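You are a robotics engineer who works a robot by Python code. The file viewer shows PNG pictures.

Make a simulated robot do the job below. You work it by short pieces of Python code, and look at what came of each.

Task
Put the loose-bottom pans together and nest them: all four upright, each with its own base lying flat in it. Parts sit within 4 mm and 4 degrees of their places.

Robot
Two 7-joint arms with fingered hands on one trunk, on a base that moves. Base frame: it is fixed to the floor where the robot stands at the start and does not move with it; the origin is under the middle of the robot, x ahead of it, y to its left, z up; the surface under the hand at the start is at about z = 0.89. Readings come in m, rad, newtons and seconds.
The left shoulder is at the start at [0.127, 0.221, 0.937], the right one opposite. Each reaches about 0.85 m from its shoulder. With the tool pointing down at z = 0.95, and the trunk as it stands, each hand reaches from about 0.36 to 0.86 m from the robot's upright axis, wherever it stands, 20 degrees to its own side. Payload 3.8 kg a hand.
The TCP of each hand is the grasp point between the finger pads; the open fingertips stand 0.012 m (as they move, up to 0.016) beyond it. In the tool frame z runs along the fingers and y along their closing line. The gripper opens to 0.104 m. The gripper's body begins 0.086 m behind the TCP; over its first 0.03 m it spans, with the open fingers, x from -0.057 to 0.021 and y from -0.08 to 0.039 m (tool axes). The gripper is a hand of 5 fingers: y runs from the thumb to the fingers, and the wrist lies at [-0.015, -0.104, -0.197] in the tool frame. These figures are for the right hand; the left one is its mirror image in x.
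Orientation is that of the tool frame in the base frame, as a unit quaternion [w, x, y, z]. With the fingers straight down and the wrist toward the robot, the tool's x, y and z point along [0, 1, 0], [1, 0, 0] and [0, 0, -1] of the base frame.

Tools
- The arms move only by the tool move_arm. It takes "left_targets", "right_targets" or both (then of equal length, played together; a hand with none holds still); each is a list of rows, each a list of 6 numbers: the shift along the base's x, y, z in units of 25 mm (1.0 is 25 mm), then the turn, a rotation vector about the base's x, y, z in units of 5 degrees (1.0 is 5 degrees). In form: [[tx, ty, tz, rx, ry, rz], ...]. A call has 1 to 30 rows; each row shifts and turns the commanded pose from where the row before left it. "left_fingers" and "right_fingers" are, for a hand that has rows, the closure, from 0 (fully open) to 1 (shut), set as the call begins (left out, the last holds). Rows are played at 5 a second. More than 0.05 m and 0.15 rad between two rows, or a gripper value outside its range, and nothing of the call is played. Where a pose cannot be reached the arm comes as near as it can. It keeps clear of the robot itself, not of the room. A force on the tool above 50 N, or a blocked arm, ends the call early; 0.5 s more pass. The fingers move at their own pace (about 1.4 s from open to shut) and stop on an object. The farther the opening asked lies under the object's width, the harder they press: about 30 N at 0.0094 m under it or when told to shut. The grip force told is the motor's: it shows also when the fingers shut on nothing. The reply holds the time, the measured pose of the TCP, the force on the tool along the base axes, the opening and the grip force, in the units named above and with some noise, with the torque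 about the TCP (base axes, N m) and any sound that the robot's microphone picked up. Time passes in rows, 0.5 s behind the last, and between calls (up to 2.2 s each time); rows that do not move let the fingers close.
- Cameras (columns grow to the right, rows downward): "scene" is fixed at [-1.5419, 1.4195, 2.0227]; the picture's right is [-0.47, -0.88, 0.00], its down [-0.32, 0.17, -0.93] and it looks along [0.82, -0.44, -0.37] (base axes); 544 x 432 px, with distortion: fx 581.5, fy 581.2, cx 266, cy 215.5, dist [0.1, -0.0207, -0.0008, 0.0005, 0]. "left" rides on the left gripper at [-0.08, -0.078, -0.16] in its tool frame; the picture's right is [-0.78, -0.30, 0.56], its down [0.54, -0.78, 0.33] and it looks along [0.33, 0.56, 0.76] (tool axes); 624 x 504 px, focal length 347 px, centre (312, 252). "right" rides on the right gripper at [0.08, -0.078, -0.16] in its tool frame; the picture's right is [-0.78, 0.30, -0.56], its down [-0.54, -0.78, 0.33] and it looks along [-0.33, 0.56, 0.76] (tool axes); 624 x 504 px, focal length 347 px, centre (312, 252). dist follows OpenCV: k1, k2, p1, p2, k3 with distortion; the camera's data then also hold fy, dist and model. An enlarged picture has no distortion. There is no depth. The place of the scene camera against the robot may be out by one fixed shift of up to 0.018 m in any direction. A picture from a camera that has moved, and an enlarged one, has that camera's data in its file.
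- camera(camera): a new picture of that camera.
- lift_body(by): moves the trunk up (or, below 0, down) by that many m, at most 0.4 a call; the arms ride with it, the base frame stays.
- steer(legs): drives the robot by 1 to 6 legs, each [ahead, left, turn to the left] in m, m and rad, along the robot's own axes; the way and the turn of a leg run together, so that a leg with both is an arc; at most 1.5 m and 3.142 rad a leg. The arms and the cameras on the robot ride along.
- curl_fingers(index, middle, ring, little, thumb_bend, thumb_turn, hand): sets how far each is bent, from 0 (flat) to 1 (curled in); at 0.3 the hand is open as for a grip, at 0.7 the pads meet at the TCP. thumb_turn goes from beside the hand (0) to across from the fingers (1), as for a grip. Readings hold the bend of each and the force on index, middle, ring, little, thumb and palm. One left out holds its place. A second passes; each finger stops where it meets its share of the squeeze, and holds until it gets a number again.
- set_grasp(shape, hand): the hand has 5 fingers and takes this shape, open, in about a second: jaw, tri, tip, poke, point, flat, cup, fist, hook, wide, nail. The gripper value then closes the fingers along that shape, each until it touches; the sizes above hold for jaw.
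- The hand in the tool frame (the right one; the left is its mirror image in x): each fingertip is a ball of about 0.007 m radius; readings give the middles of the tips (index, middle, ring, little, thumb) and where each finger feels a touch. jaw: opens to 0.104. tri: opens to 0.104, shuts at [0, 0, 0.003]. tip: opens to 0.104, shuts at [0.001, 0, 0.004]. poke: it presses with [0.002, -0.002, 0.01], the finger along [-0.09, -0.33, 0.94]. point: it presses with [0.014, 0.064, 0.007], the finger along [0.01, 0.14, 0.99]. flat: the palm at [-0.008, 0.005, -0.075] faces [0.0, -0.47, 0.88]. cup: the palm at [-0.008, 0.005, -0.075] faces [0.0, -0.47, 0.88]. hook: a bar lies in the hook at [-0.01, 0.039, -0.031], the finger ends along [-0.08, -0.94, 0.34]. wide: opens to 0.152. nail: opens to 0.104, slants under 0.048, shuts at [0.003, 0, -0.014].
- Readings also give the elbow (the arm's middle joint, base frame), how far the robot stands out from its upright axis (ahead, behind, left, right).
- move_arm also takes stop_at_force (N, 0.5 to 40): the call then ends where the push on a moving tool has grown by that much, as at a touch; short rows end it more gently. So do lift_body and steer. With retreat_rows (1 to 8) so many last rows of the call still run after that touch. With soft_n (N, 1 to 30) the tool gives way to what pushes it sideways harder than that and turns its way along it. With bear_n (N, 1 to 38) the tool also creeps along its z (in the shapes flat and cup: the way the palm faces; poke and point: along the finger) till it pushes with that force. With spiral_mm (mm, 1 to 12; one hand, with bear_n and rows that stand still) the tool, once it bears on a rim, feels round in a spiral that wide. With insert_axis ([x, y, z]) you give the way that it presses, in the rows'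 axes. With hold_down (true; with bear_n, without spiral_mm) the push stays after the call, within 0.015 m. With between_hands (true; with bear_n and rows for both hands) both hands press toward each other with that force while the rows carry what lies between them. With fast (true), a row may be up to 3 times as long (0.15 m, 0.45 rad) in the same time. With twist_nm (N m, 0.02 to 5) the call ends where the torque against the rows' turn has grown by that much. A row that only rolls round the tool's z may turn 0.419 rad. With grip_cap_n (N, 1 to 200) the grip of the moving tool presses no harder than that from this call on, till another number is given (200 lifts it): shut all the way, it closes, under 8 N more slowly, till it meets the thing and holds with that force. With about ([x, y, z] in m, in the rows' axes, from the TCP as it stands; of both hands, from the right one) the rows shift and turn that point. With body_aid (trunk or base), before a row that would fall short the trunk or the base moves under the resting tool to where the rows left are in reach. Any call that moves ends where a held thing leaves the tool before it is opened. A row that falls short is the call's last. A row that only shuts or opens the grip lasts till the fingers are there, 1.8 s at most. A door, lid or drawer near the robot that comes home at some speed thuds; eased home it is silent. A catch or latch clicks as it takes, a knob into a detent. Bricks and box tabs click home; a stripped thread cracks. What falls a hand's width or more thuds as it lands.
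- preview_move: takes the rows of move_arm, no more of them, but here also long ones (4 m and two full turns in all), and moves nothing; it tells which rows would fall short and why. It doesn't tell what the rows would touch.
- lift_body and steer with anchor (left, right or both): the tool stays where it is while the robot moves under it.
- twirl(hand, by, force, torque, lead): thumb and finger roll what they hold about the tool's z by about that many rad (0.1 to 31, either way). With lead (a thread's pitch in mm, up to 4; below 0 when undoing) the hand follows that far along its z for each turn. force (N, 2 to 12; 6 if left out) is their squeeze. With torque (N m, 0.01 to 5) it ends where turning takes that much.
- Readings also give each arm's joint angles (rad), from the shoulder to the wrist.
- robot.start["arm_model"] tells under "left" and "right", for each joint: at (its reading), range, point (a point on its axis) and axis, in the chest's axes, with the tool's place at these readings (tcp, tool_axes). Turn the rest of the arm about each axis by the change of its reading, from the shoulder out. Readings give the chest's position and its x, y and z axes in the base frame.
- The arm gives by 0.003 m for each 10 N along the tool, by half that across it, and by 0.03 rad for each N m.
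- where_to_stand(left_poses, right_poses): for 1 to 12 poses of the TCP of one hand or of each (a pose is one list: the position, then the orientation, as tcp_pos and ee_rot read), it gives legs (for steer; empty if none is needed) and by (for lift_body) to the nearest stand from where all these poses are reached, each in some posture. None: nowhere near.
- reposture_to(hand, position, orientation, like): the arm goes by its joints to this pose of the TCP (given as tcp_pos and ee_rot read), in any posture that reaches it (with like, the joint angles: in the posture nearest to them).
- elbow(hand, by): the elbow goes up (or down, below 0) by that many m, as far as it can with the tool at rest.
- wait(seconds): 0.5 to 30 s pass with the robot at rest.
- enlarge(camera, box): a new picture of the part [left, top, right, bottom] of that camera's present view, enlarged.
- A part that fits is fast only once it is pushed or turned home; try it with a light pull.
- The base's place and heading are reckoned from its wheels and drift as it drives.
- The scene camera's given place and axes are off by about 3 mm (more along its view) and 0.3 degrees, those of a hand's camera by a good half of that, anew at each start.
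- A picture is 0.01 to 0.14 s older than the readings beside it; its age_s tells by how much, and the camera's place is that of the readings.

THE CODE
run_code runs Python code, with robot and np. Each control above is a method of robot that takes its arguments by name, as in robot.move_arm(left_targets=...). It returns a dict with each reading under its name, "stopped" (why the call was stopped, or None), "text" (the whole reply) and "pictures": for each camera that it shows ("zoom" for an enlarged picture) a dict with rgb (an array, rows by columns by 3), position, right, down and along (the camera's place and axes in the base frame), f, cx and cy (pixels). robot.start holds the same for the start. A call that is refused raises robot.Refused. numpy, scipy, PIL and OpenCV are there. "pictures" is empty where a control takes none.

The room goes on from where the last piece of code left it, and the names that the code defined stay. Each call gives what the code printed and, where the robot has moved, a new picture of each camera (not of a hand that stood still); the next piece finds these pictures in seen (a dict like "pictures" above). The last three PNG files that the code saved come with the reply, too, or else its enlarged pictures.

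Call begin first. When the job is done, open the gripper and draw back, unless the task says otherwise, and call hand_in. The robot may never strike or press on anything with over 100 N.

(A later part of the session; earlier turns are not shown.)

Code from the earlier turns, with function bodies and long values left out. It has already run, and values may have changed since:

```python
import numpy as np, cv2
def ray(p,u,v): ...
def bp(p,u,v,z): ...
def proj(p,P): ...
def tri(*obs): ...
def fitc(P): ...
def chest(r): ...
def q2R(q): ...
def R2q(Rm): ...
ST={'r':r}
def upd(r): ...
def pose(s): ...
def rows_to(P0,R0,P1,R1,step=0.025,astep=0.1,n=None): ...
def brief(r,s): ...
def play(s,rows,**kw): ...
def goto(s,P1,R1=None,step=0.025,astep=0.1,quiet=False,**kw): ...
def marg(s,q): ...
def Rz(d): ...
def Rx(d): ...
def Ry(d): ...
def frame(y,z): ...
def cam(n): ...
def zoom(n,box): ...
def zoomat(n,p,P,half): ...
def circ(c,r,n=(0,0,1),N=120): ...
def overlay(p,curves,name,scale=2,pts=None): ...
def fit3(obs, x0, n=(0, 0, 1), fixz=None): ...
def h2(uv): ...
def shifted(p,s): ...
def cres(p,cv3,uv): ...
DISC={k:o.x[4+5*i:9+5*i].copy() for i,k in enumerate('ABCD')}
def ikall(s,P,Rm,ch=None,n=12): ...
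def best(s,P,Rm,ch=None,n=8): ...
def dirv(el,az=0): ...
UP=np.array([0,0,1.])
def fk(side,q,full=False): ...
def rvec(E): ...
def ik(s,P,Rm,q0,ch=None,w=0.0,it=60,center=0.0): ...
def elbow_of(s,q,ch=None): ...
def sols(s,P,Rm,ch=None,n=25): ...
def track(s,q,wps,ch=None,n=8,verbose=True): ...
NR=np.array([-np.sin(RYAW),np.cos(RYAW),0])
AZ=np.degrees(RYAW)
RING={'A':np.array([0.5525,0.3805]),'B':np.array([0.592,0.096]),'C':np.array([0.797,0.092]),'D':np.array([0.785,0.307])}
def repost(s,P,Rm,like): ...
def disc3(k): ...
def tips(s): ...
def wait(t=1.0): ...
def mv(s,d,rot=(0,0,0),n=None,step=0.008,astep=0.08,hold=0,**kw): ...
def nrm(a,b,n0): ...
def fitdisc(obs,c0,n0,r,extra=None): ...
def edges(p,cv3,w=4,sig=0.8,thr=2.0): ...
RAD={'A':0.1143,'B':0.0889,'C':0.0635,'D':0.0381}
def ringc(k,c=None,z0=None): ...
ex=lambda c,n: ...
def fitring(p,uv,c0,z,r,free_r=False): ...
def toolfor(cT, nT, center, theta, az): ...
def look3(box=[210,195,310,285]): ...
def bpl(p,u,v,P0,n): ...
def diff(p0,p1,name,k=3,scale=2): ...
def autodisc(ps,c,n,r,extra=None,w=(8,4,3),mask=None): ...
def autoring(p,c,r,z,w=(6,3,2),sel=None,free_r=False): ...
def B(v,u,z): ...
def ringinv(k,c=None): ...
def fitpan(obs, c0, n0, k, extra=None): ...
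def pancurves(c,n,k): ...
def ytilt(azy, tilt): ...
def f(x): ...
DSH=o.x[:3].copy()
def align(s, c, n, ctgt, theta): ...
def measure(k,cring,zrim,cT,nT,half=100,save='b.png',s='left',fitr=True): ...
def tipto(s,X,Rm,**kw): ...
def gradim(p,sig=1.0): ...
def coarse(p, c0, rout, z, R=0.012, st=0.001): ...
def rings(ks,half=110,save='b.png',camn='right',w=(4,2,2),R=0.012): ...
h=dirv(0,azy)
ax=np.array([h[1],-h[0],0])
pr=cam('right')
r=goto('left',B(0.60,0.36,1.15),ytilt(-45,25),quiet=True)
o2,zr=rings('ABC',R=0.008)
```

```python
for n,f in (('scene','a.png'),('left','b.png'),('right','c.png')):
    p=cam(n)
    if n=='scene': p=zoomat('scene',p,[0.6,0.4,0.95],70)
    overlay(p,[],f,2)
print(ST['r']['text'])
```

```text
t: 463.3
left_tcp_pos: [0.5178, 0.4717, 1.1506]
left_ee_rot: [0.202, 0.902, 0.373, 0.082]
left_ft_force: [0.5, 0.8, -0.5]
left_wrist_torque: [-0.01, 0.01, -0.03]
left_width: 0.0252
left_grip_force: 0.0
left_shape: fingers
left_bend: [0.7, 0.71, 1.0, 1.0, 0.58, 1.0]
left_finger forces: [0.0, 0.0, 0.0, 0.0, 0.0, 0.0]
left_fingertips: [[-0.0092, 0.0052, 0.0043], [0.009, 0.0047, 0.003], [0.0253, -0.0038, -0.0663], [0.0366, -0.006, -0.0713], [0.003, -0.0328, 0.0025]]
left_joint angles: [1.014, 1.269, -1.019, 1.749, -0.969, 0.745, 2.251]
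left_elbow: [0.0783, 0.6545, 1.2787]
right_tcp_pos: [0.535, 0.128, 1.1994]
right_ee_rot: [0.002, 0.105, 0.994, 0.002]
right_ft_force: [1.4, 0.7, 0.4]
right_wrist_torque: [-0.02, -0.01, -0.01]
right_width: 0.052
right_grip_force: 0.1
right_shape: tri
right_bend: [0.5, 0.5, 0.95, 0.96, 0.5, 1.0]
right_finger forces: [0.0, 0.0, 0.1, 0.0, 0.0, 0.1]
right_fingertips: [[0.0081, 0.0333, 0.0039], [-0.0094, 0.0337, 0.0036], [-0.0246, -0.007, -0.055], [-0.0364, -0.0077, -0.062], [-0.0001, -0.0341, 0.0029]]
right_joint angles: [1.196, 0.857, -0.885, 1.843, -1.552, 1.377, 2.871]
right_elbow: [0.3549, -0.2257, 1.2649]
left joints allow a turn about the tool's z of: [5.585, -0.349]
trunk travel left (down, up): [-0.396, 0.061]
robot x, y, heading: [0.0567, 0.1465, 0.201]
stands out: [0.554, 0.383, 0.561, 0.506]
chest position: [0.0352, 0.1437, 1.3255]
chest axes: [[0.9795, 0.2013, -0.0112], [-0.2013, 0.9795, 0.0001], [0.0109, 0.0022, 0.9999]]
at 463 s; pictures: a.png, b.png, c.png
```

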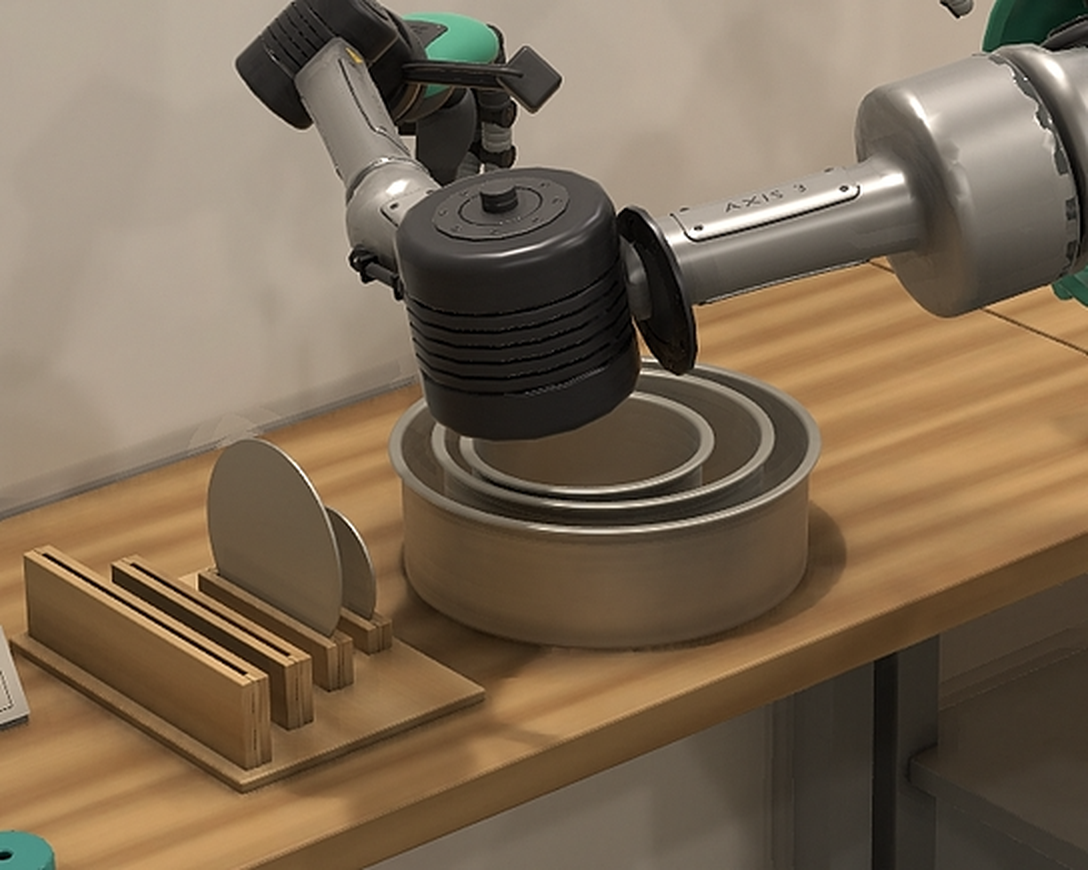

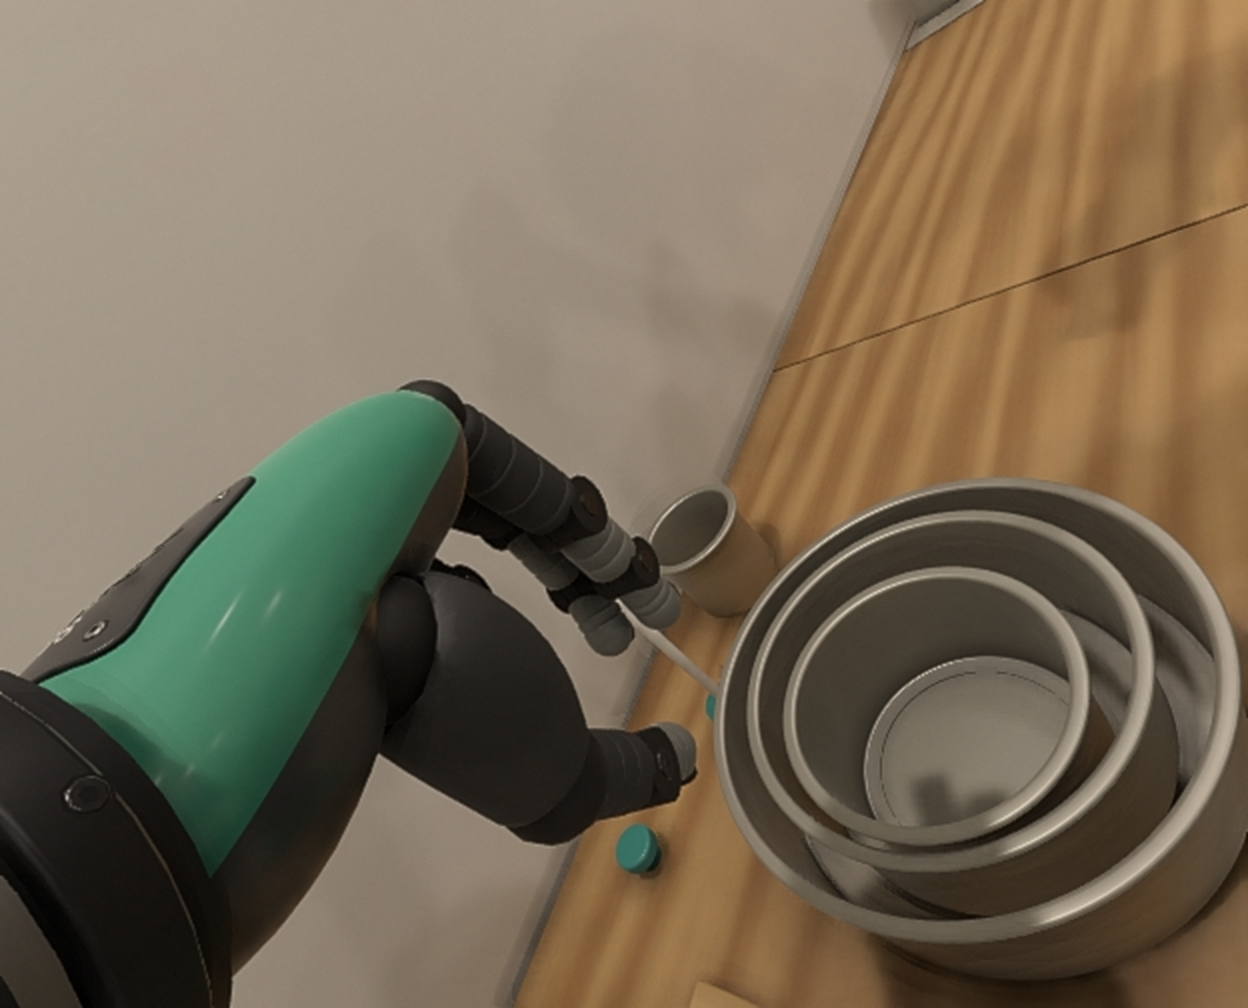

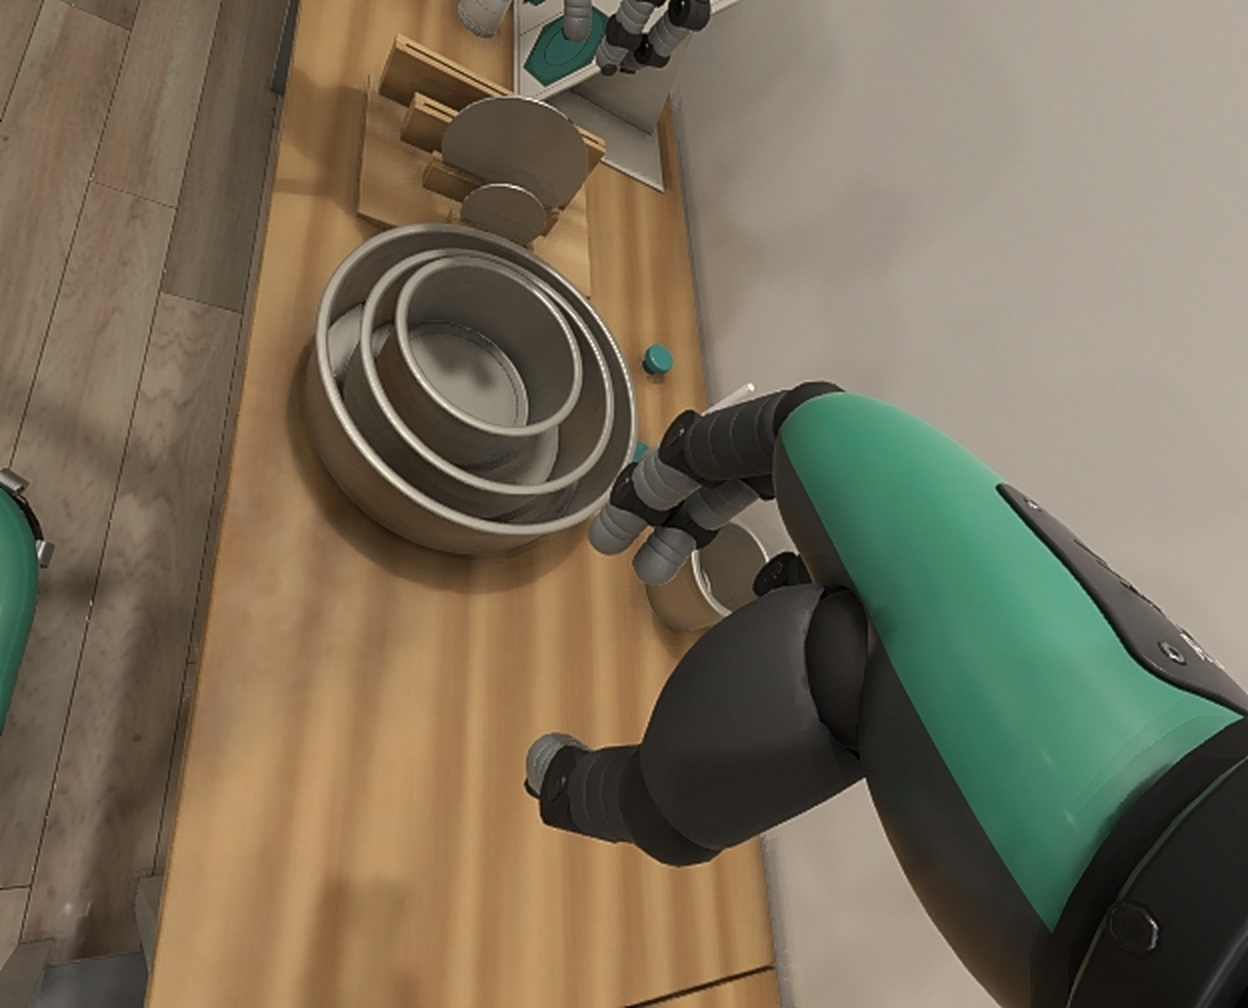

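```python
TH=np.array([(-.009,.011),(-.016,.004),(-.027,-.018),(-.031,-.032),(-.040,-.047),(-.052,-.073)])
IX=np.array([(.008,.011),(.015,.004),(.017,-.01),(.029,-.034),(.04,-.06)])*[-1,1]
def clear(k,theta,neg,d,prof=TH):
    R=RAD[k];r=R-0.0019;t=np.radians(theta);p=np.radians(theta+neg)
    dl=np.sqrt(R*R-r*r)*np.sin(t);px=dl-(r-d)*np.cos(t);pz=(2*r-d)*np.sin(t)
    out=[]
    for rx in (-R-0.001,-R-0.006):
        a,b=rx-px,0.074-pz
        zt=a*np.cos(p)-b*np.sin(p)+0.003;yt=a*np.sin(p)+b*np.cos(p)-0.001
        out.append(np.interp(-zt,-prof[:,1],prof[:,0])-yt)
    return round(min(out)*1000,1),round((dl+r*np.cos(t)-(R-0.0108))*1000,1)
for k,ths in (('C',(40,42,44,46)),('D',(54,57,60))):
    for th in ths:
        print(k,th,'thumb below',[clear(k,th,n,0.007)[0] for n in (-8,0,8,15,22,30)],'index below',[clear(k,th,n,0.007,IX)[0] for n in (-8,0,8,15,22,30)],'on ledge',clear(k,th,0,0.007)[1])
print(DISC,DSH,NR,AZ)
def tilted(el,dl):
    d=dirv(el,AZ);a=np.radians(dl)
    return frame(np.cos(a)*NR+np.sin(a)*d,-np.sin(a)*NR+np.cos(a)*d)
cC=DISC['C'][:3]+DSH
Rg=tilted(50,16);Pg=cC-dirv(50,AZ)*(0.0616-0.009)
q=np.array(ST['r']['left_joint angles'])
w1=[(B(0.60,0.30,1.19),frame(UP,dirv(45,-40))),(B(0.62,0.40,1.18),frame(UP,dirv(40,0))),(Pg+UP*0.09,Rg),(Pg,Rg)]
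track('left',q,w1)
print(Pg,Rg)
```

```text
C 40 thumb below [np.float64(-9.9), np.float64(-5.5), np.float64(-1.4), np.float64(2.5), np.float64(6.3), np.float64(10.1)] index below [np.float64(-5.3), np.float64(-0.3), np.float64(4.5), np.float64(8.5), np.float64(12.3), np.float64(15.2)] on ledge 4.4
C 42 thumb below [np.float64(-5.3), np.float64(-0.9), np.float64(3.6), np.float64(7.5), np.float64(11.1), np.float64(14.7)] index below [np.float64(-0.4), np.float64(4.7), np.float64(9.6), np.float64(13.5), np.float64(16.6), np.float64(18.6)] on ledge 3.4
C 44 thumb below [np.float64(-0.6), np.float64(3.7), np.float64(8.5), np.float64(12.4), np.float64(15.8), np.float64(19.2)] index below [np.float64(4.5), np.float64(9.7), np.float64(14.5), np.float64(18.3), np.float64(20.2), np.float64(21.8)] on ledge 2.3
C 46 thumb below [np.float64(3.9), np.float64(8.6), np.float64(13.4), np.float64(17.2), np.float64(20.4), np.float64(23.5)] index below [np.float64(9.4), np.float64(14.6), np.float64(19.4), np.float64(22.0), np.float64(23.6), np.float64(24.7)] on ledge 1.2
D 54 thumb below [np.float64(-23.2), np.float64(-17.2), np.float64(-11.6), np.float64(-7.0), np.float64(-2.5), np.float64(2.2)] index below [np.float64(-20.0), np.float64(-14.2), np.float64(-8.3), np.float64(-3.1), np.float64(2.0), np.float64(7.5)] on ledge 3.6
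D 57 thumb below [np.float64(-18.3), np.float64(-12.4), np.float64(-7.0), np.float64(-2.5), np.float64(1.7), np.float64(6.2)] index below [np.float64(-15.1), np.float64(-9.2), np.float64(-3.2), np.float64(1.9), np.float64(6.8), np.float64(12.2)] on ledge 2.4
D 60 thumb below [np.float64(-13.3), np.float64(-7.8), np.float64(-2.6), np.float64(1.7), np.float64(5.7), np.float64(10.6)] index below [np.float64(-10.3), np.float64(-4.3), np.float64(1.7), np.float64(6.7), np.float64(11.5), np.float64(16.6)] on ledge 1.1
{'A': array([ 0.5099,  0.6785,  1.0059,  0.1129, -0.0193]), 'B': array([0.5192, 0.6343, 0.9818, 0.0872, 0.011 ]), 'C': array([0.529 , 0.5935, 0.957 , 0.0613, 0.0288]), 'D': array([ 0.5396,  0.5534,  0.9303,  0.0361, -0.0043])} [-0.0054  0.0027  0.    ] [-0.2229  0.9748  0.    ] 12.88191918062673
    [ 0.82  1.3  -0.93  1.93 -0.57  0.35  1.91] marg 0.58 err 0.0 jump 0.07 elb [0.0587 0.6546 1.2683]
    [ 0.44  1.46 -0.71  2.19 -0.44 -0.51  1.82] marg 0.33 err 0.0 jump 0.11 elb [0.0126 0.6587 1.2878]
    [ 0.36  1.1  -0.44  2.1   0.44 -1.47  2.37] marg 0.27 err 0.0 jump 0.16 elb [0.0507 0.6325 1.1995]
    [ 0.13  0.89 -0.35  1.97  0.19 -1.33  2.31] marg 0.43 err 0.0 jump 0.03 elb [0.035  0.5941 1.1381]
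[0.4906 0.5887 0.9973] [[-0.7468 -0.0416  0.6638]
 [-0.1708  0.9766 -0.1309]
 [-0.6428 -0.2112 -0.7364]]
at 463 s; pictures: none, as the robot has not moved
```

```python
upd(robot.set_grasp(shape='tri',hand='left'))
for P,Rm in w1[:3]:
    r=goto('left',P,Rm,f=0.6)
    if r['stopped']:break
pl=cam('left');pr=cam('right')
zl=zoomat('left',pl,cC,130);zr=zoomat('right',pr,cC,80)
overlay(zl,[disc3('C')+DSH,disc3('D')+DSH],'a.png');overlay(zr,[disc3('C')+DSH,disc3('D')+DSH,tips('left')],'b.png')
overlay(pl,[],'c.png')
```

```text
left t 466.0 pos [0.5272, 0.413, 1.1898] q [0.347, 0.837, 0.39, 0.161] F [-0.2, -0.5, -0.1] T [-0.01, 0.04, -0.03] w 0.0419 gf 0.0 ff [0.1, 0.0, 0.0, 0.0, 0.1, 0.0] J [0.754, 1.288, -0.85, 1.941, -0.618, 0.353, 1.943] stopped None
   >> ["left joints allow a turn about the tool's z of: [6.283, -0.175]"]
   err mm [-0.9444 -0.5982 -0.2   ] deg [-0.0534  0.0386 -0.0609]
left t 468.2 pos [0.5283, 0.5154, 1.1791] q [0.3, 0.64, 0.641, 0.297] F [0.0, -0.1, -0.6] T [0.0, 0.02, -0.01] w 0.042 gf 0.0 ff [0.0, 0.0, 0.0, 0.0, 0.0, 0.0] J [0.538, 1.473, -0.815, 2.19, -0.456, -0.513, 1.852] stopped None
   >> ["left joints allow a turn about the tool's z of: [0.524, -2.443]"]
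   err mm [ 0.4939 -0.178  -0.9   ] deg [-0.2547  0.025  -0.0293]
left t 472.1 pos [0.4905, 0.5887, 1.0899] q [0.35, -0.056, 0.93, -0.092] F [-0.1, -0.3, 0.2] T [-0.03, 0.02, 0.0] w 0.042 gf 0.0 ff [0.0, 0.0, 0.1, 0.0, 0.1, 0.0] J [0.489, 1.206, -0.606, 2.103, 0.503, -1.419, 2.461] stopped None
   >> ["left joints allow a turn about the tool's z of: [1.571, -1.222]"]
   err mm [-0.1149  0.0104  2.649 ] deg [ 0.0314  0.1183 -0.1305]
at 472 s; pictures: scene, left, a.png, b.png, c.png
```

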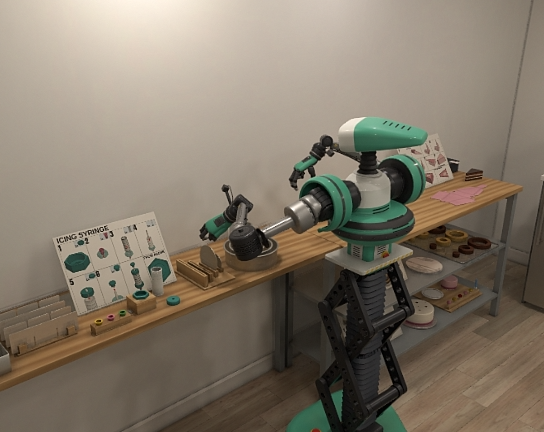

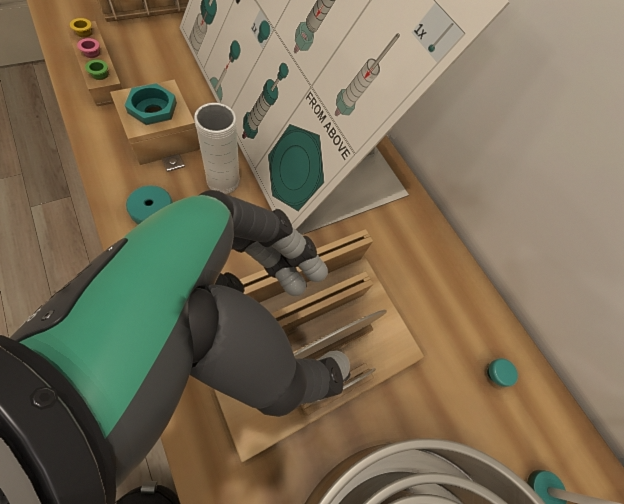

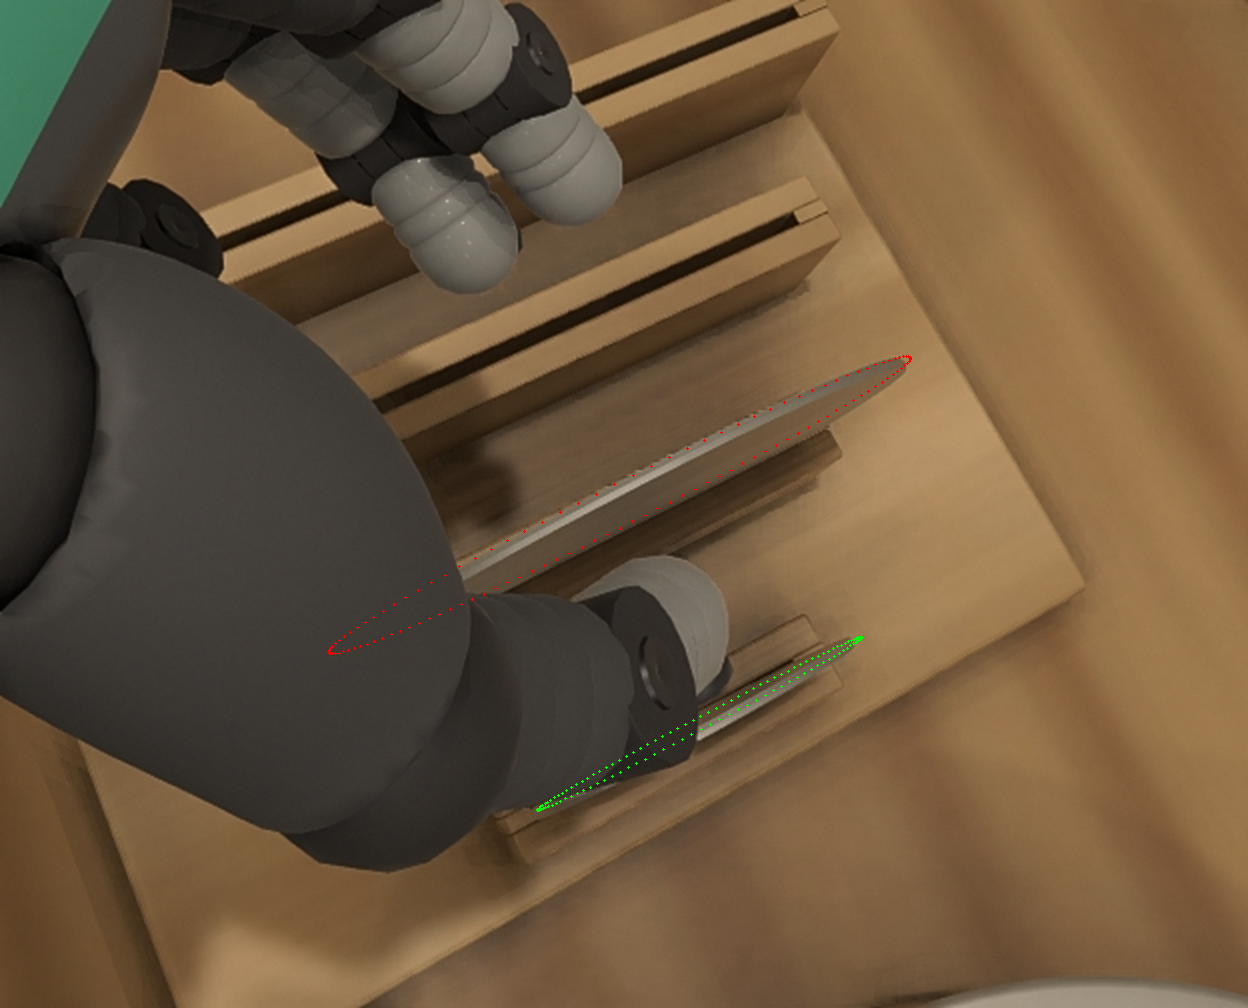

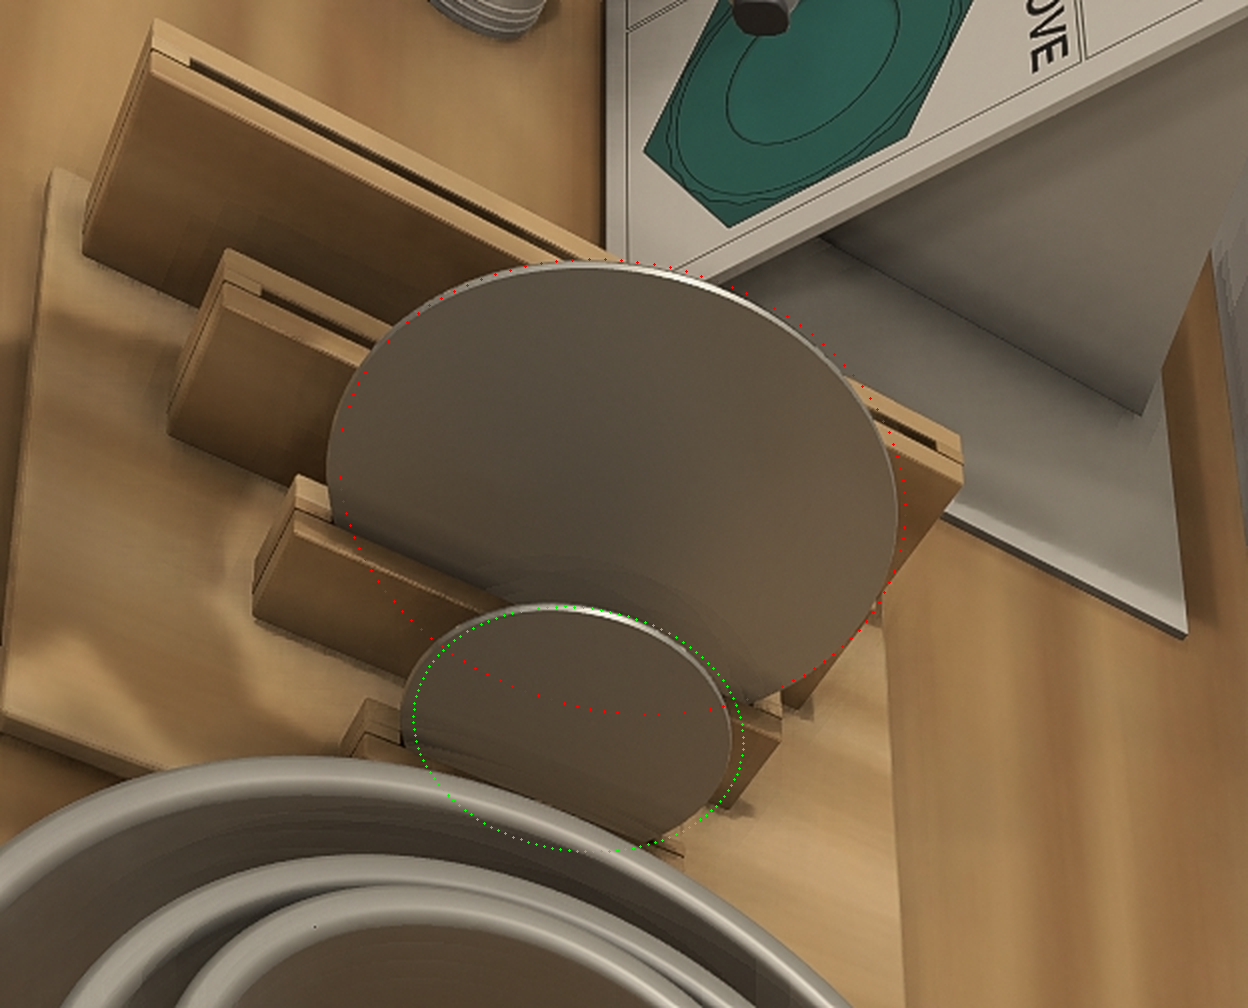

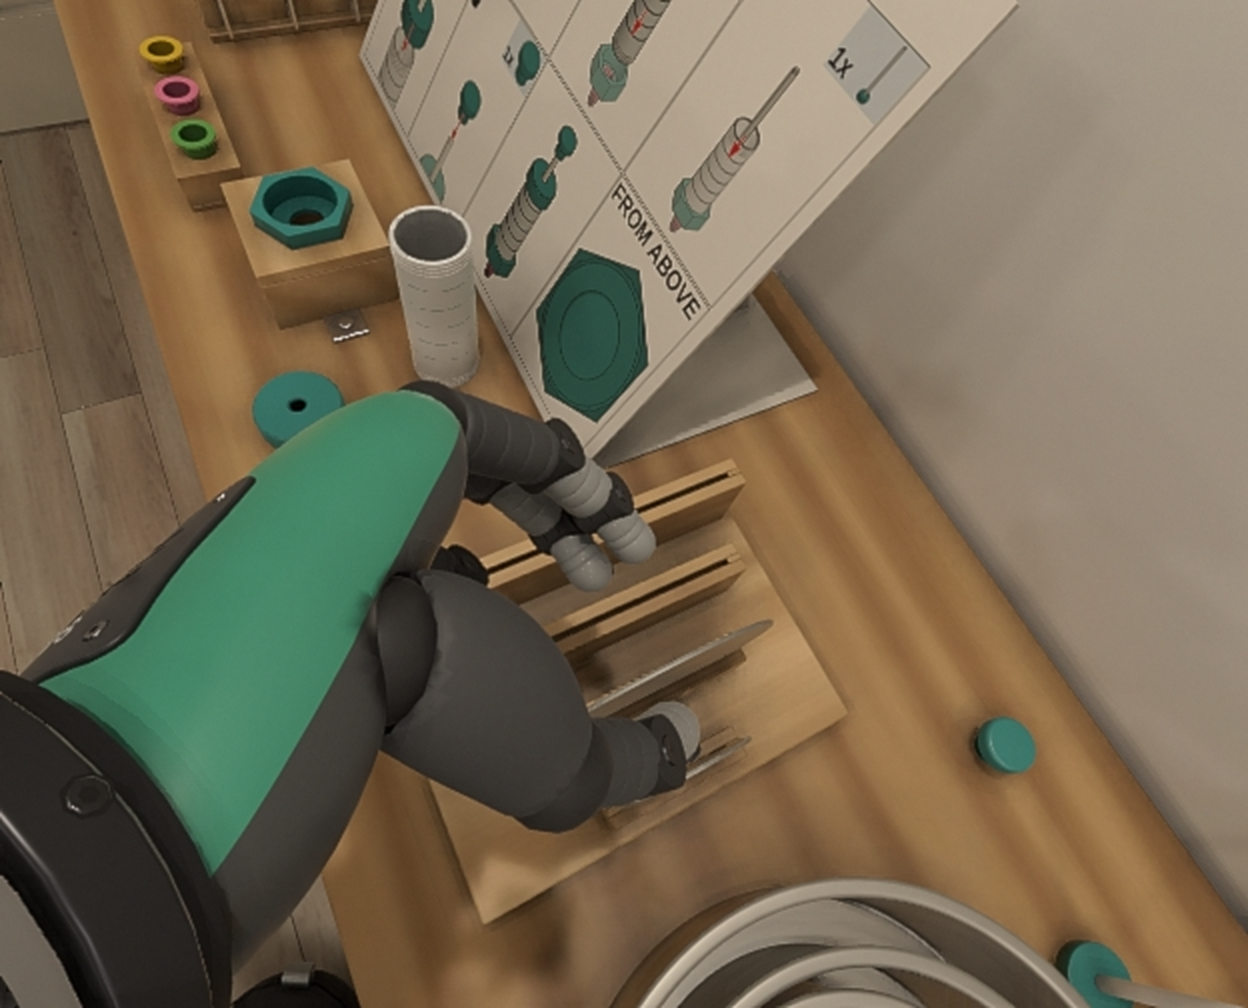

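```python
def curl(s='left',**kw):
    r=upd(robot.curl_fingers(hand=s,**kw));print('bend',r[s+'_bend'],'ff',r[s+'_finger forces'],'F',r[s+'_ft_force'],'stop',r['stopped']);print(np.array(r[s+'_fingertips'])[[0,1,4]].tolist());return r
curl(index=0.72,middle=0.72,thumb_bend=0.6)
curl(index=0.62,middle=0.62)
curl(thumb_bend=0.68)
```

```text
bend [0.72, 0.72, 0.95, 0.96, 0.59, 1.0] ff [0.0, 0.0, 0.0, 0.0, 0.1, 0.0] F [0.3, -0.2, 0.4] stop None
[[-0.0064, 0.0013, 0.0014], [0.0103, 0.0039, -0.0003], [-0.0004, -0.0219, 0.0031]]
bend [0.62, 0.62, 0.95, 0.96, 0.59, 1.0] ff [0.0, 0.0, 0.0, 0.1, 0.0, 0.0] F [-0.2, -0.4, -0.2] stop None
[[-0.0055, 0.0173, 0.0033], [0.0103, 0.0176, 0.0041], [-0.0004, -0.0219, 0.0031]]
bend [0.62, 0.62, 0.95, 0.96, 0.68, 1.0] ff [0.1, 0.2, 0.1, 0.0, 0.0, 0.1] F [0.8, -0.4, 0.2] stop None
[[-0.0055, 0.0173, 0.0033], [0.0113, 0.0182, 0.0042], [-0.0014, -0.0129, 0.0044]]
at 475 s; pictures: scene, left
```

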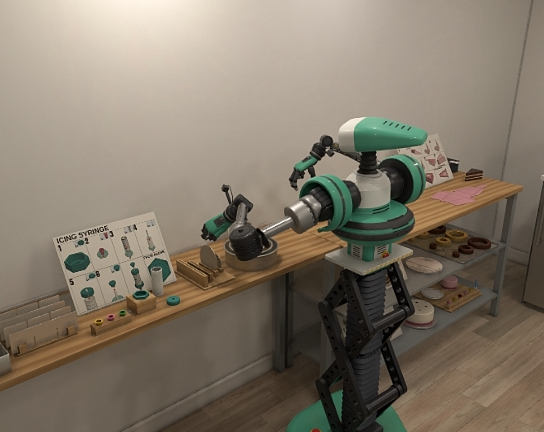

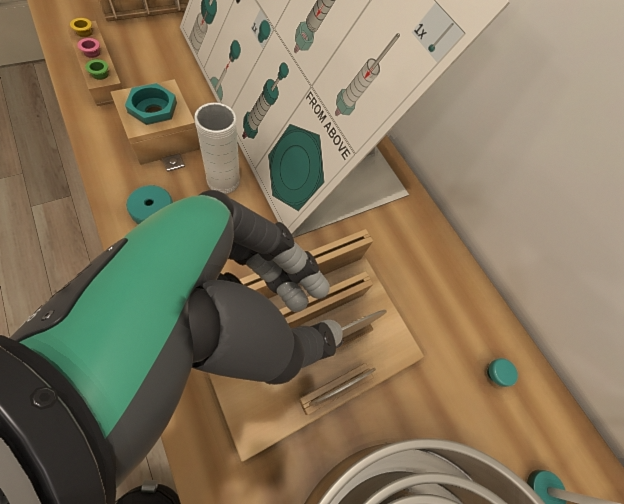

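```python
dC=dirv(50,AZ);pw=cC-dC*(0.0616-0.010)
tT=np.array([0.0005,-0.0129,0.0044])
Pg=pw-NR*0.008-Rg@tT
r=goto('left',Pg-NR*0.005-dC*0.03,Rg,step=0.012)
r=goto('left',Pg-NR*0.005,Rg,step=0.005,stop_at_force=3)
pl=cam('left');pr=cam('right')
zl=zoomat('left',pl,pw,110);zr=zoomat('right',pr,pw,60)
overlay(zl,[disc3('C')+DSH,disc3('D')+DSH,tips('left')],'a.png');overlay(zr,[disc3('C')+DSH,disc3('D')+DSH,tips('left')],'b.png')
print((tips('left')-cC)@NR, np.linalg.norm(np.cross(tips('left')-cC,NR),axis=1))
```

```text
left t 476.8 pos [0.4719, 0.5868, 1.0186] q [0.35, -0.055, 0.931, -0.091] F [-0.7, -0.1, -0.1] T [0.0, 0.0, 0.0] w 0.0144 gf 0.1 ff [0.1, 0.1, 0.0, 0.0, 0.0, 0.0] J [0.367, 1.223, -0.693, 2.086, 0.36, -1.292, 2.59] stopped None
   >> ["left joints allow a turn about the tool's z of: [1.745, -1.396]"]
   err mm [-0.3577  1.6797 -1.7039] deg [ 0.1887  0.1544 -0.2032]
left t 478.6 pos [0.4919, 0.5892, 0.9966] q [0.354, -0.059, 0.929, -0.092] F [-0.4, 0.5, 0.1] T [0.01, -0.01, 0.02] w 0.0144 gf 0.1 ff [0.0, 0.0, 0.0, 0.0, 0.0, 0.0] J [0.387, 1.126, -0.717, 1.983, 0.305, -1.267, 2.566] stopped None
   >> ["left joints allow a turn about the tool's z of: [1.571, -1.571]"]
   err mm [ 0.844  -0.2194 -0.7225] deg [-0.0737 -0.3166  0.2379]
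[ 0.016   0.0165  0.0083  0.0089 -0.0134] [0.0437 0.0435 0.1084 0.1183 0.0506]
at 479 s; pictures: scene, left, a.png, b.png
```

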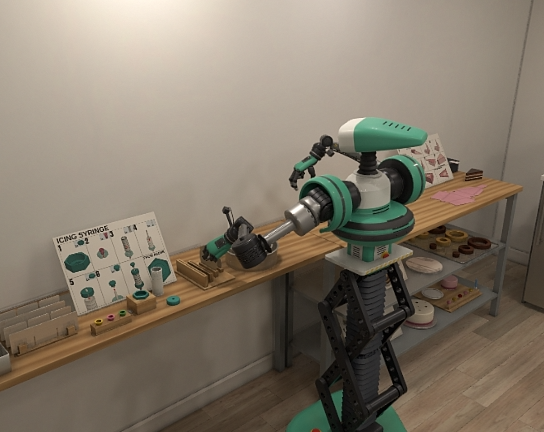

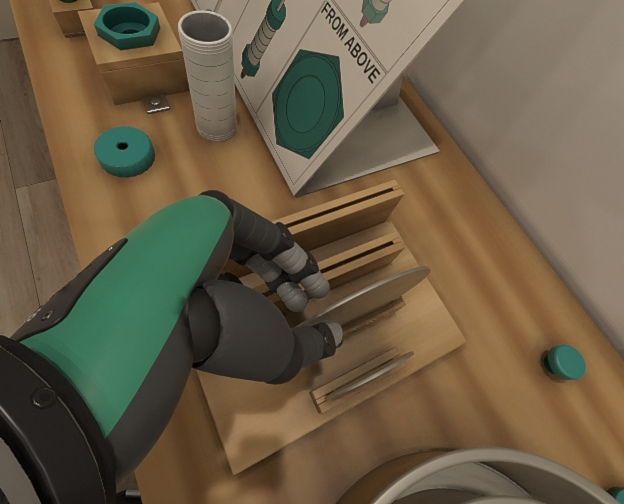

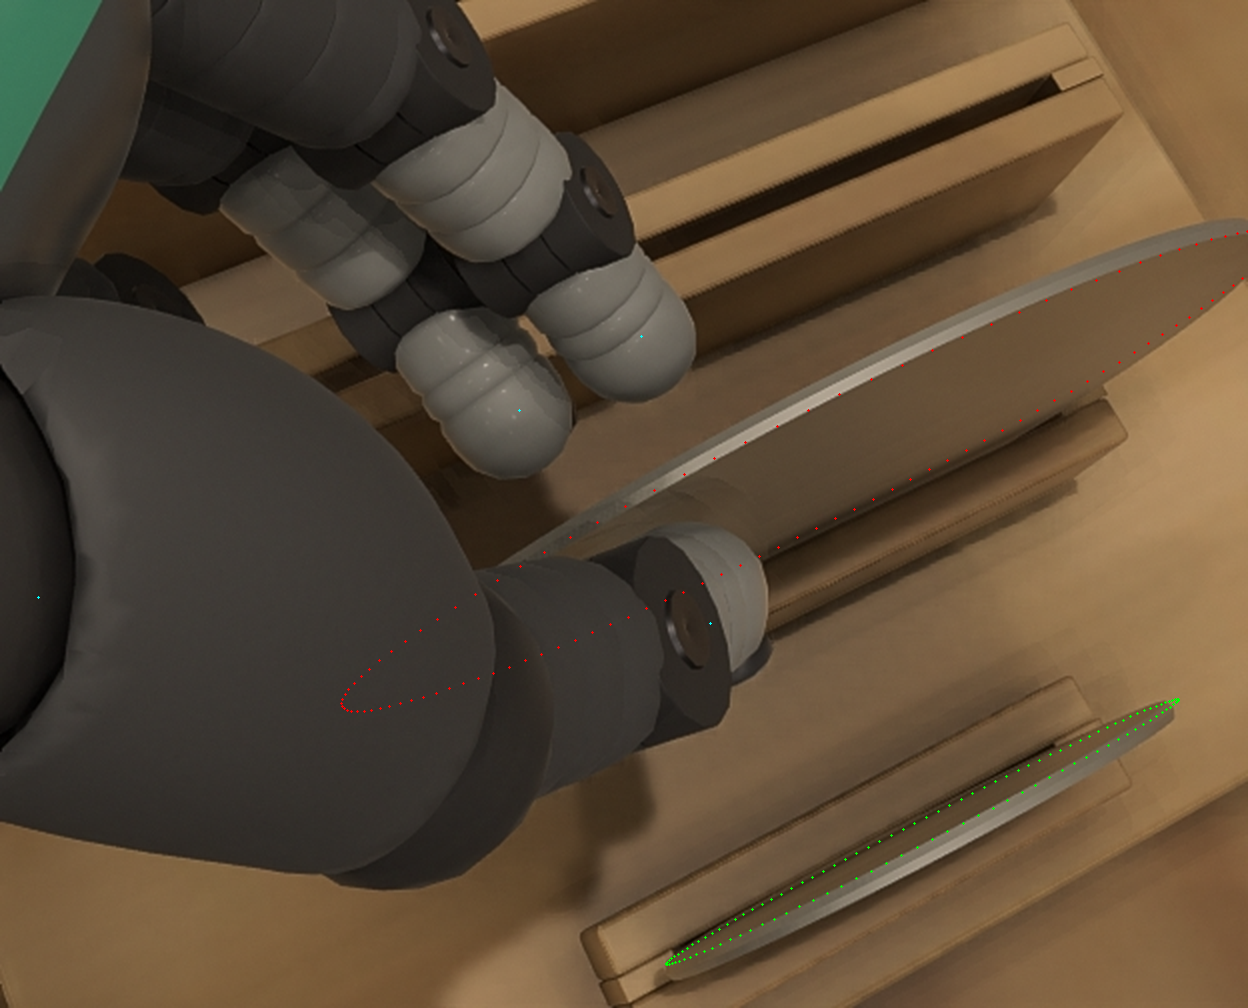

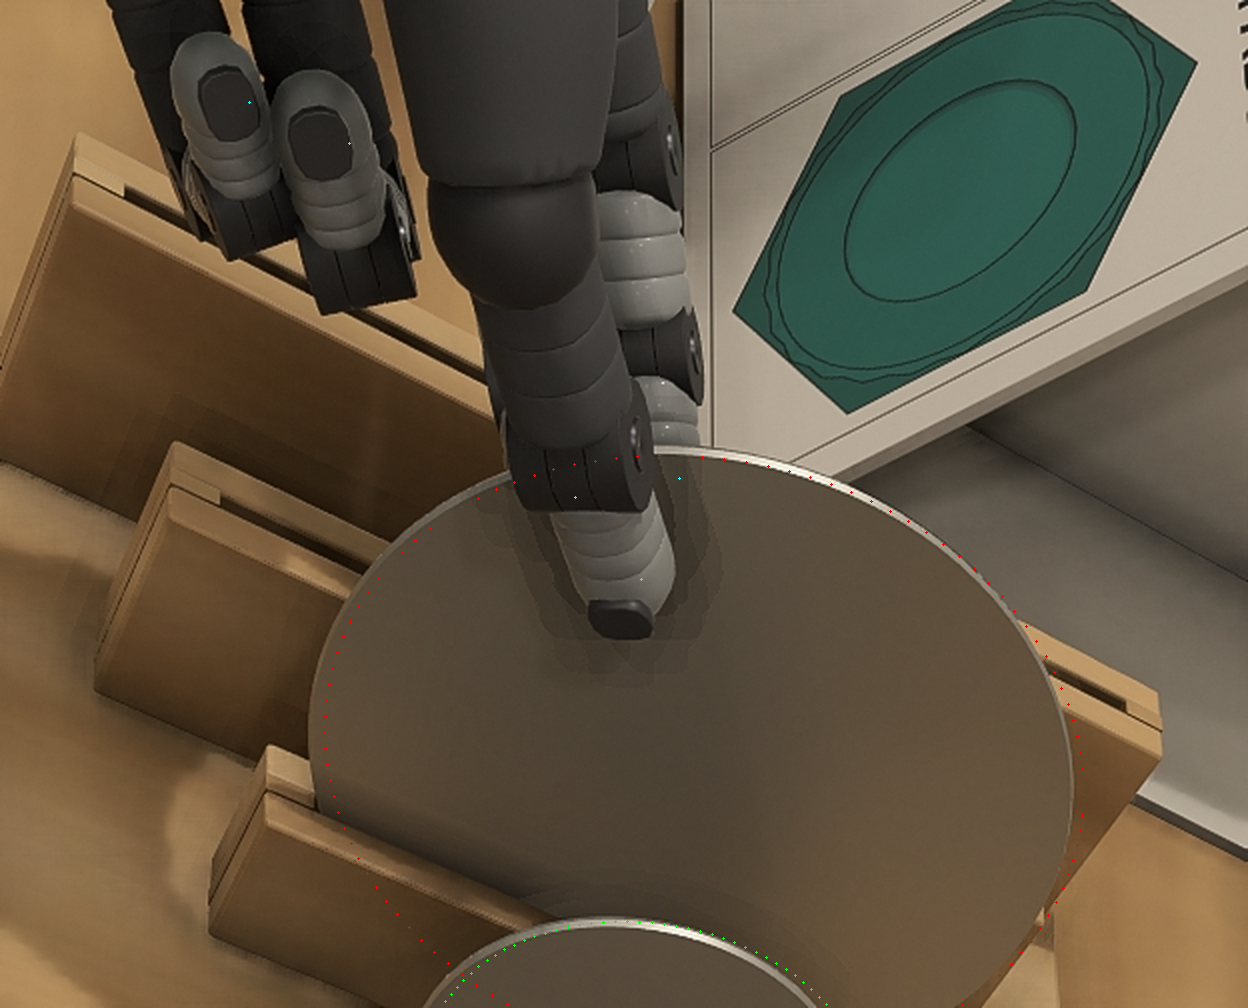

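```python
r=mv('left',NR*0.005-dC*0.002,n=3,hold=1)
r=curl(index=0.8,middle=0.8)
print(r['text'])
print((tips('left')-cC)@NR, np.linalg.norm(np.cross(tips('left')-cC,NR),axis=1))
pl=cam('left');pr=cam('right')
zl=zoomat('left',pl,pw,110);zr=zoomat('right',pr,pw,60)
overlay(zl,[disc3('C')+DSH,disc3('D')+DSH,tips('left')],'a.png');overlay(zr,[disc3('C')+DSH,disc3('D')+DSH,tips('left')],'b.png')
```

```text
left t 479.5 pos [0.4883, 0.593, 0.9989] q [0.354, -0.059, 0.929, -0.092] F [-0.5, 0.1, -0.3] T [-0.01, 0.0, 0.02] w 0.0145 gf 0.2 ff [0.1, 0.0, 0.0, 0.0, 0.1, 0.0] J [0.38, 1.145, -0.71, 1.986, 0.318, -1.257, 2.566] stopped None
   >> ["left joints allow a turn about the tool's z of: [1.571, -1.571]"]
bend [0.76, 0.81, 0.95, 0.96, 0.66, 1.0] ff [17.1, 0.0, 0.0, 0.0, 17.4, 0.0] F [-0.4, 0.3, -0.8] stop None
[[-0.0048, -0.005, -0.0068], [0.0085, -0.0133, -0.0193], [-0.001, -0.0152, 0.0037]]
t: 480.8
left_tcp_pos: [0.4883, 0.5926, 0.9989]
left_ee_rot: [0.354, -0.06, 0.929, -0.092]
left_ft_force: [-0.4, 0.3, -0.8]
left_mean force: [0.32, 0.47, 0.02]
left_wrist_torque: [-0.1, -0.03, 0.12]
left_width: 0.0
left_grip_force: 17.4
left_shape: fingers
left_bend: [0.76, 0.81, 0.95, 0.96, 0.66, 1.0]
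left_finger forces: [17.1, 0.0, 0.0, 0.0, 17.4, 0.0]
left_fingertips: [[-0.0048, -0.005, -0.0068], [0.0085, -0.0133, -0.0193], [0.0248, -0.0071, -0.0547], [0.0364, -0.0084, -0.0617], [-0.001, -0.0152, 0.0037]]
left_touch: [[-0.0089, -0.0101, -0.0006], -, -, -, [-0.0022, -0.0123, -0.0011]]
left_joint angles: [0.38, 1.143, -0.709, 1.986, 0.318, -1.258, 2.567]
left_elbow: [0.0482, 0.6347, 1.2023]
right_tcp_pos: [0.5354, 0.1288, 1.2008]
right_ee_rot: [0.002, 0.105, 0.994, 0.002]
right_ft_force: [-0.3, -0.9, -0.3]
right_mean force: [-0.03, -0.04, -0.07]
right_wrist_torque: [-0.03, 0.02, 0.03]
right_width: 0.052
right_grip_force: 0.1
right_shape: tri
right_bend: [0.5, 0.5, 0.95, 0.96, 0.5, 1.0]
right_finger forces: [0.0, 0.1, 0.0, 0.0, 0.1, 0.0]
right_fingertips: [[0.0081, 0.0333, 0.0039], [-0.0094, 0.0337, 0.0036], [-0.0246, -0.007, -0.055], [-0.0364, -0.0077, -0.062], [-0.0001, -0.0341, 0.0029]]
right_joint angles: [1.199, 0.855, -0.883, 1.843, -1.55, 1.381, 2.873]
right_elbow: [0.3565, -0.2254, 1.2619]
trunk travel left (down, up): [-0.396, 0.061]
robot x, y, heading: [0.0567, 0.1465, 0.201]
stands out: [0.525, 0.383, 0.556, 0.506]
chest position: [0.0364, 0.1436, 1.3244]
chest axes: [[0.9795, 0.2014, -0.0115], [-0.2014, 0.9795, 0.0002], [0.0113, 0.0022, 0.9999]]
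[ 0.0014 -0.0032  0.0123  0.0129 -0.0113] [0.0629 0.0774 0.112  0.1219 0.0554]
at 481 s; pictures: scene, left, a.png, b.png
```

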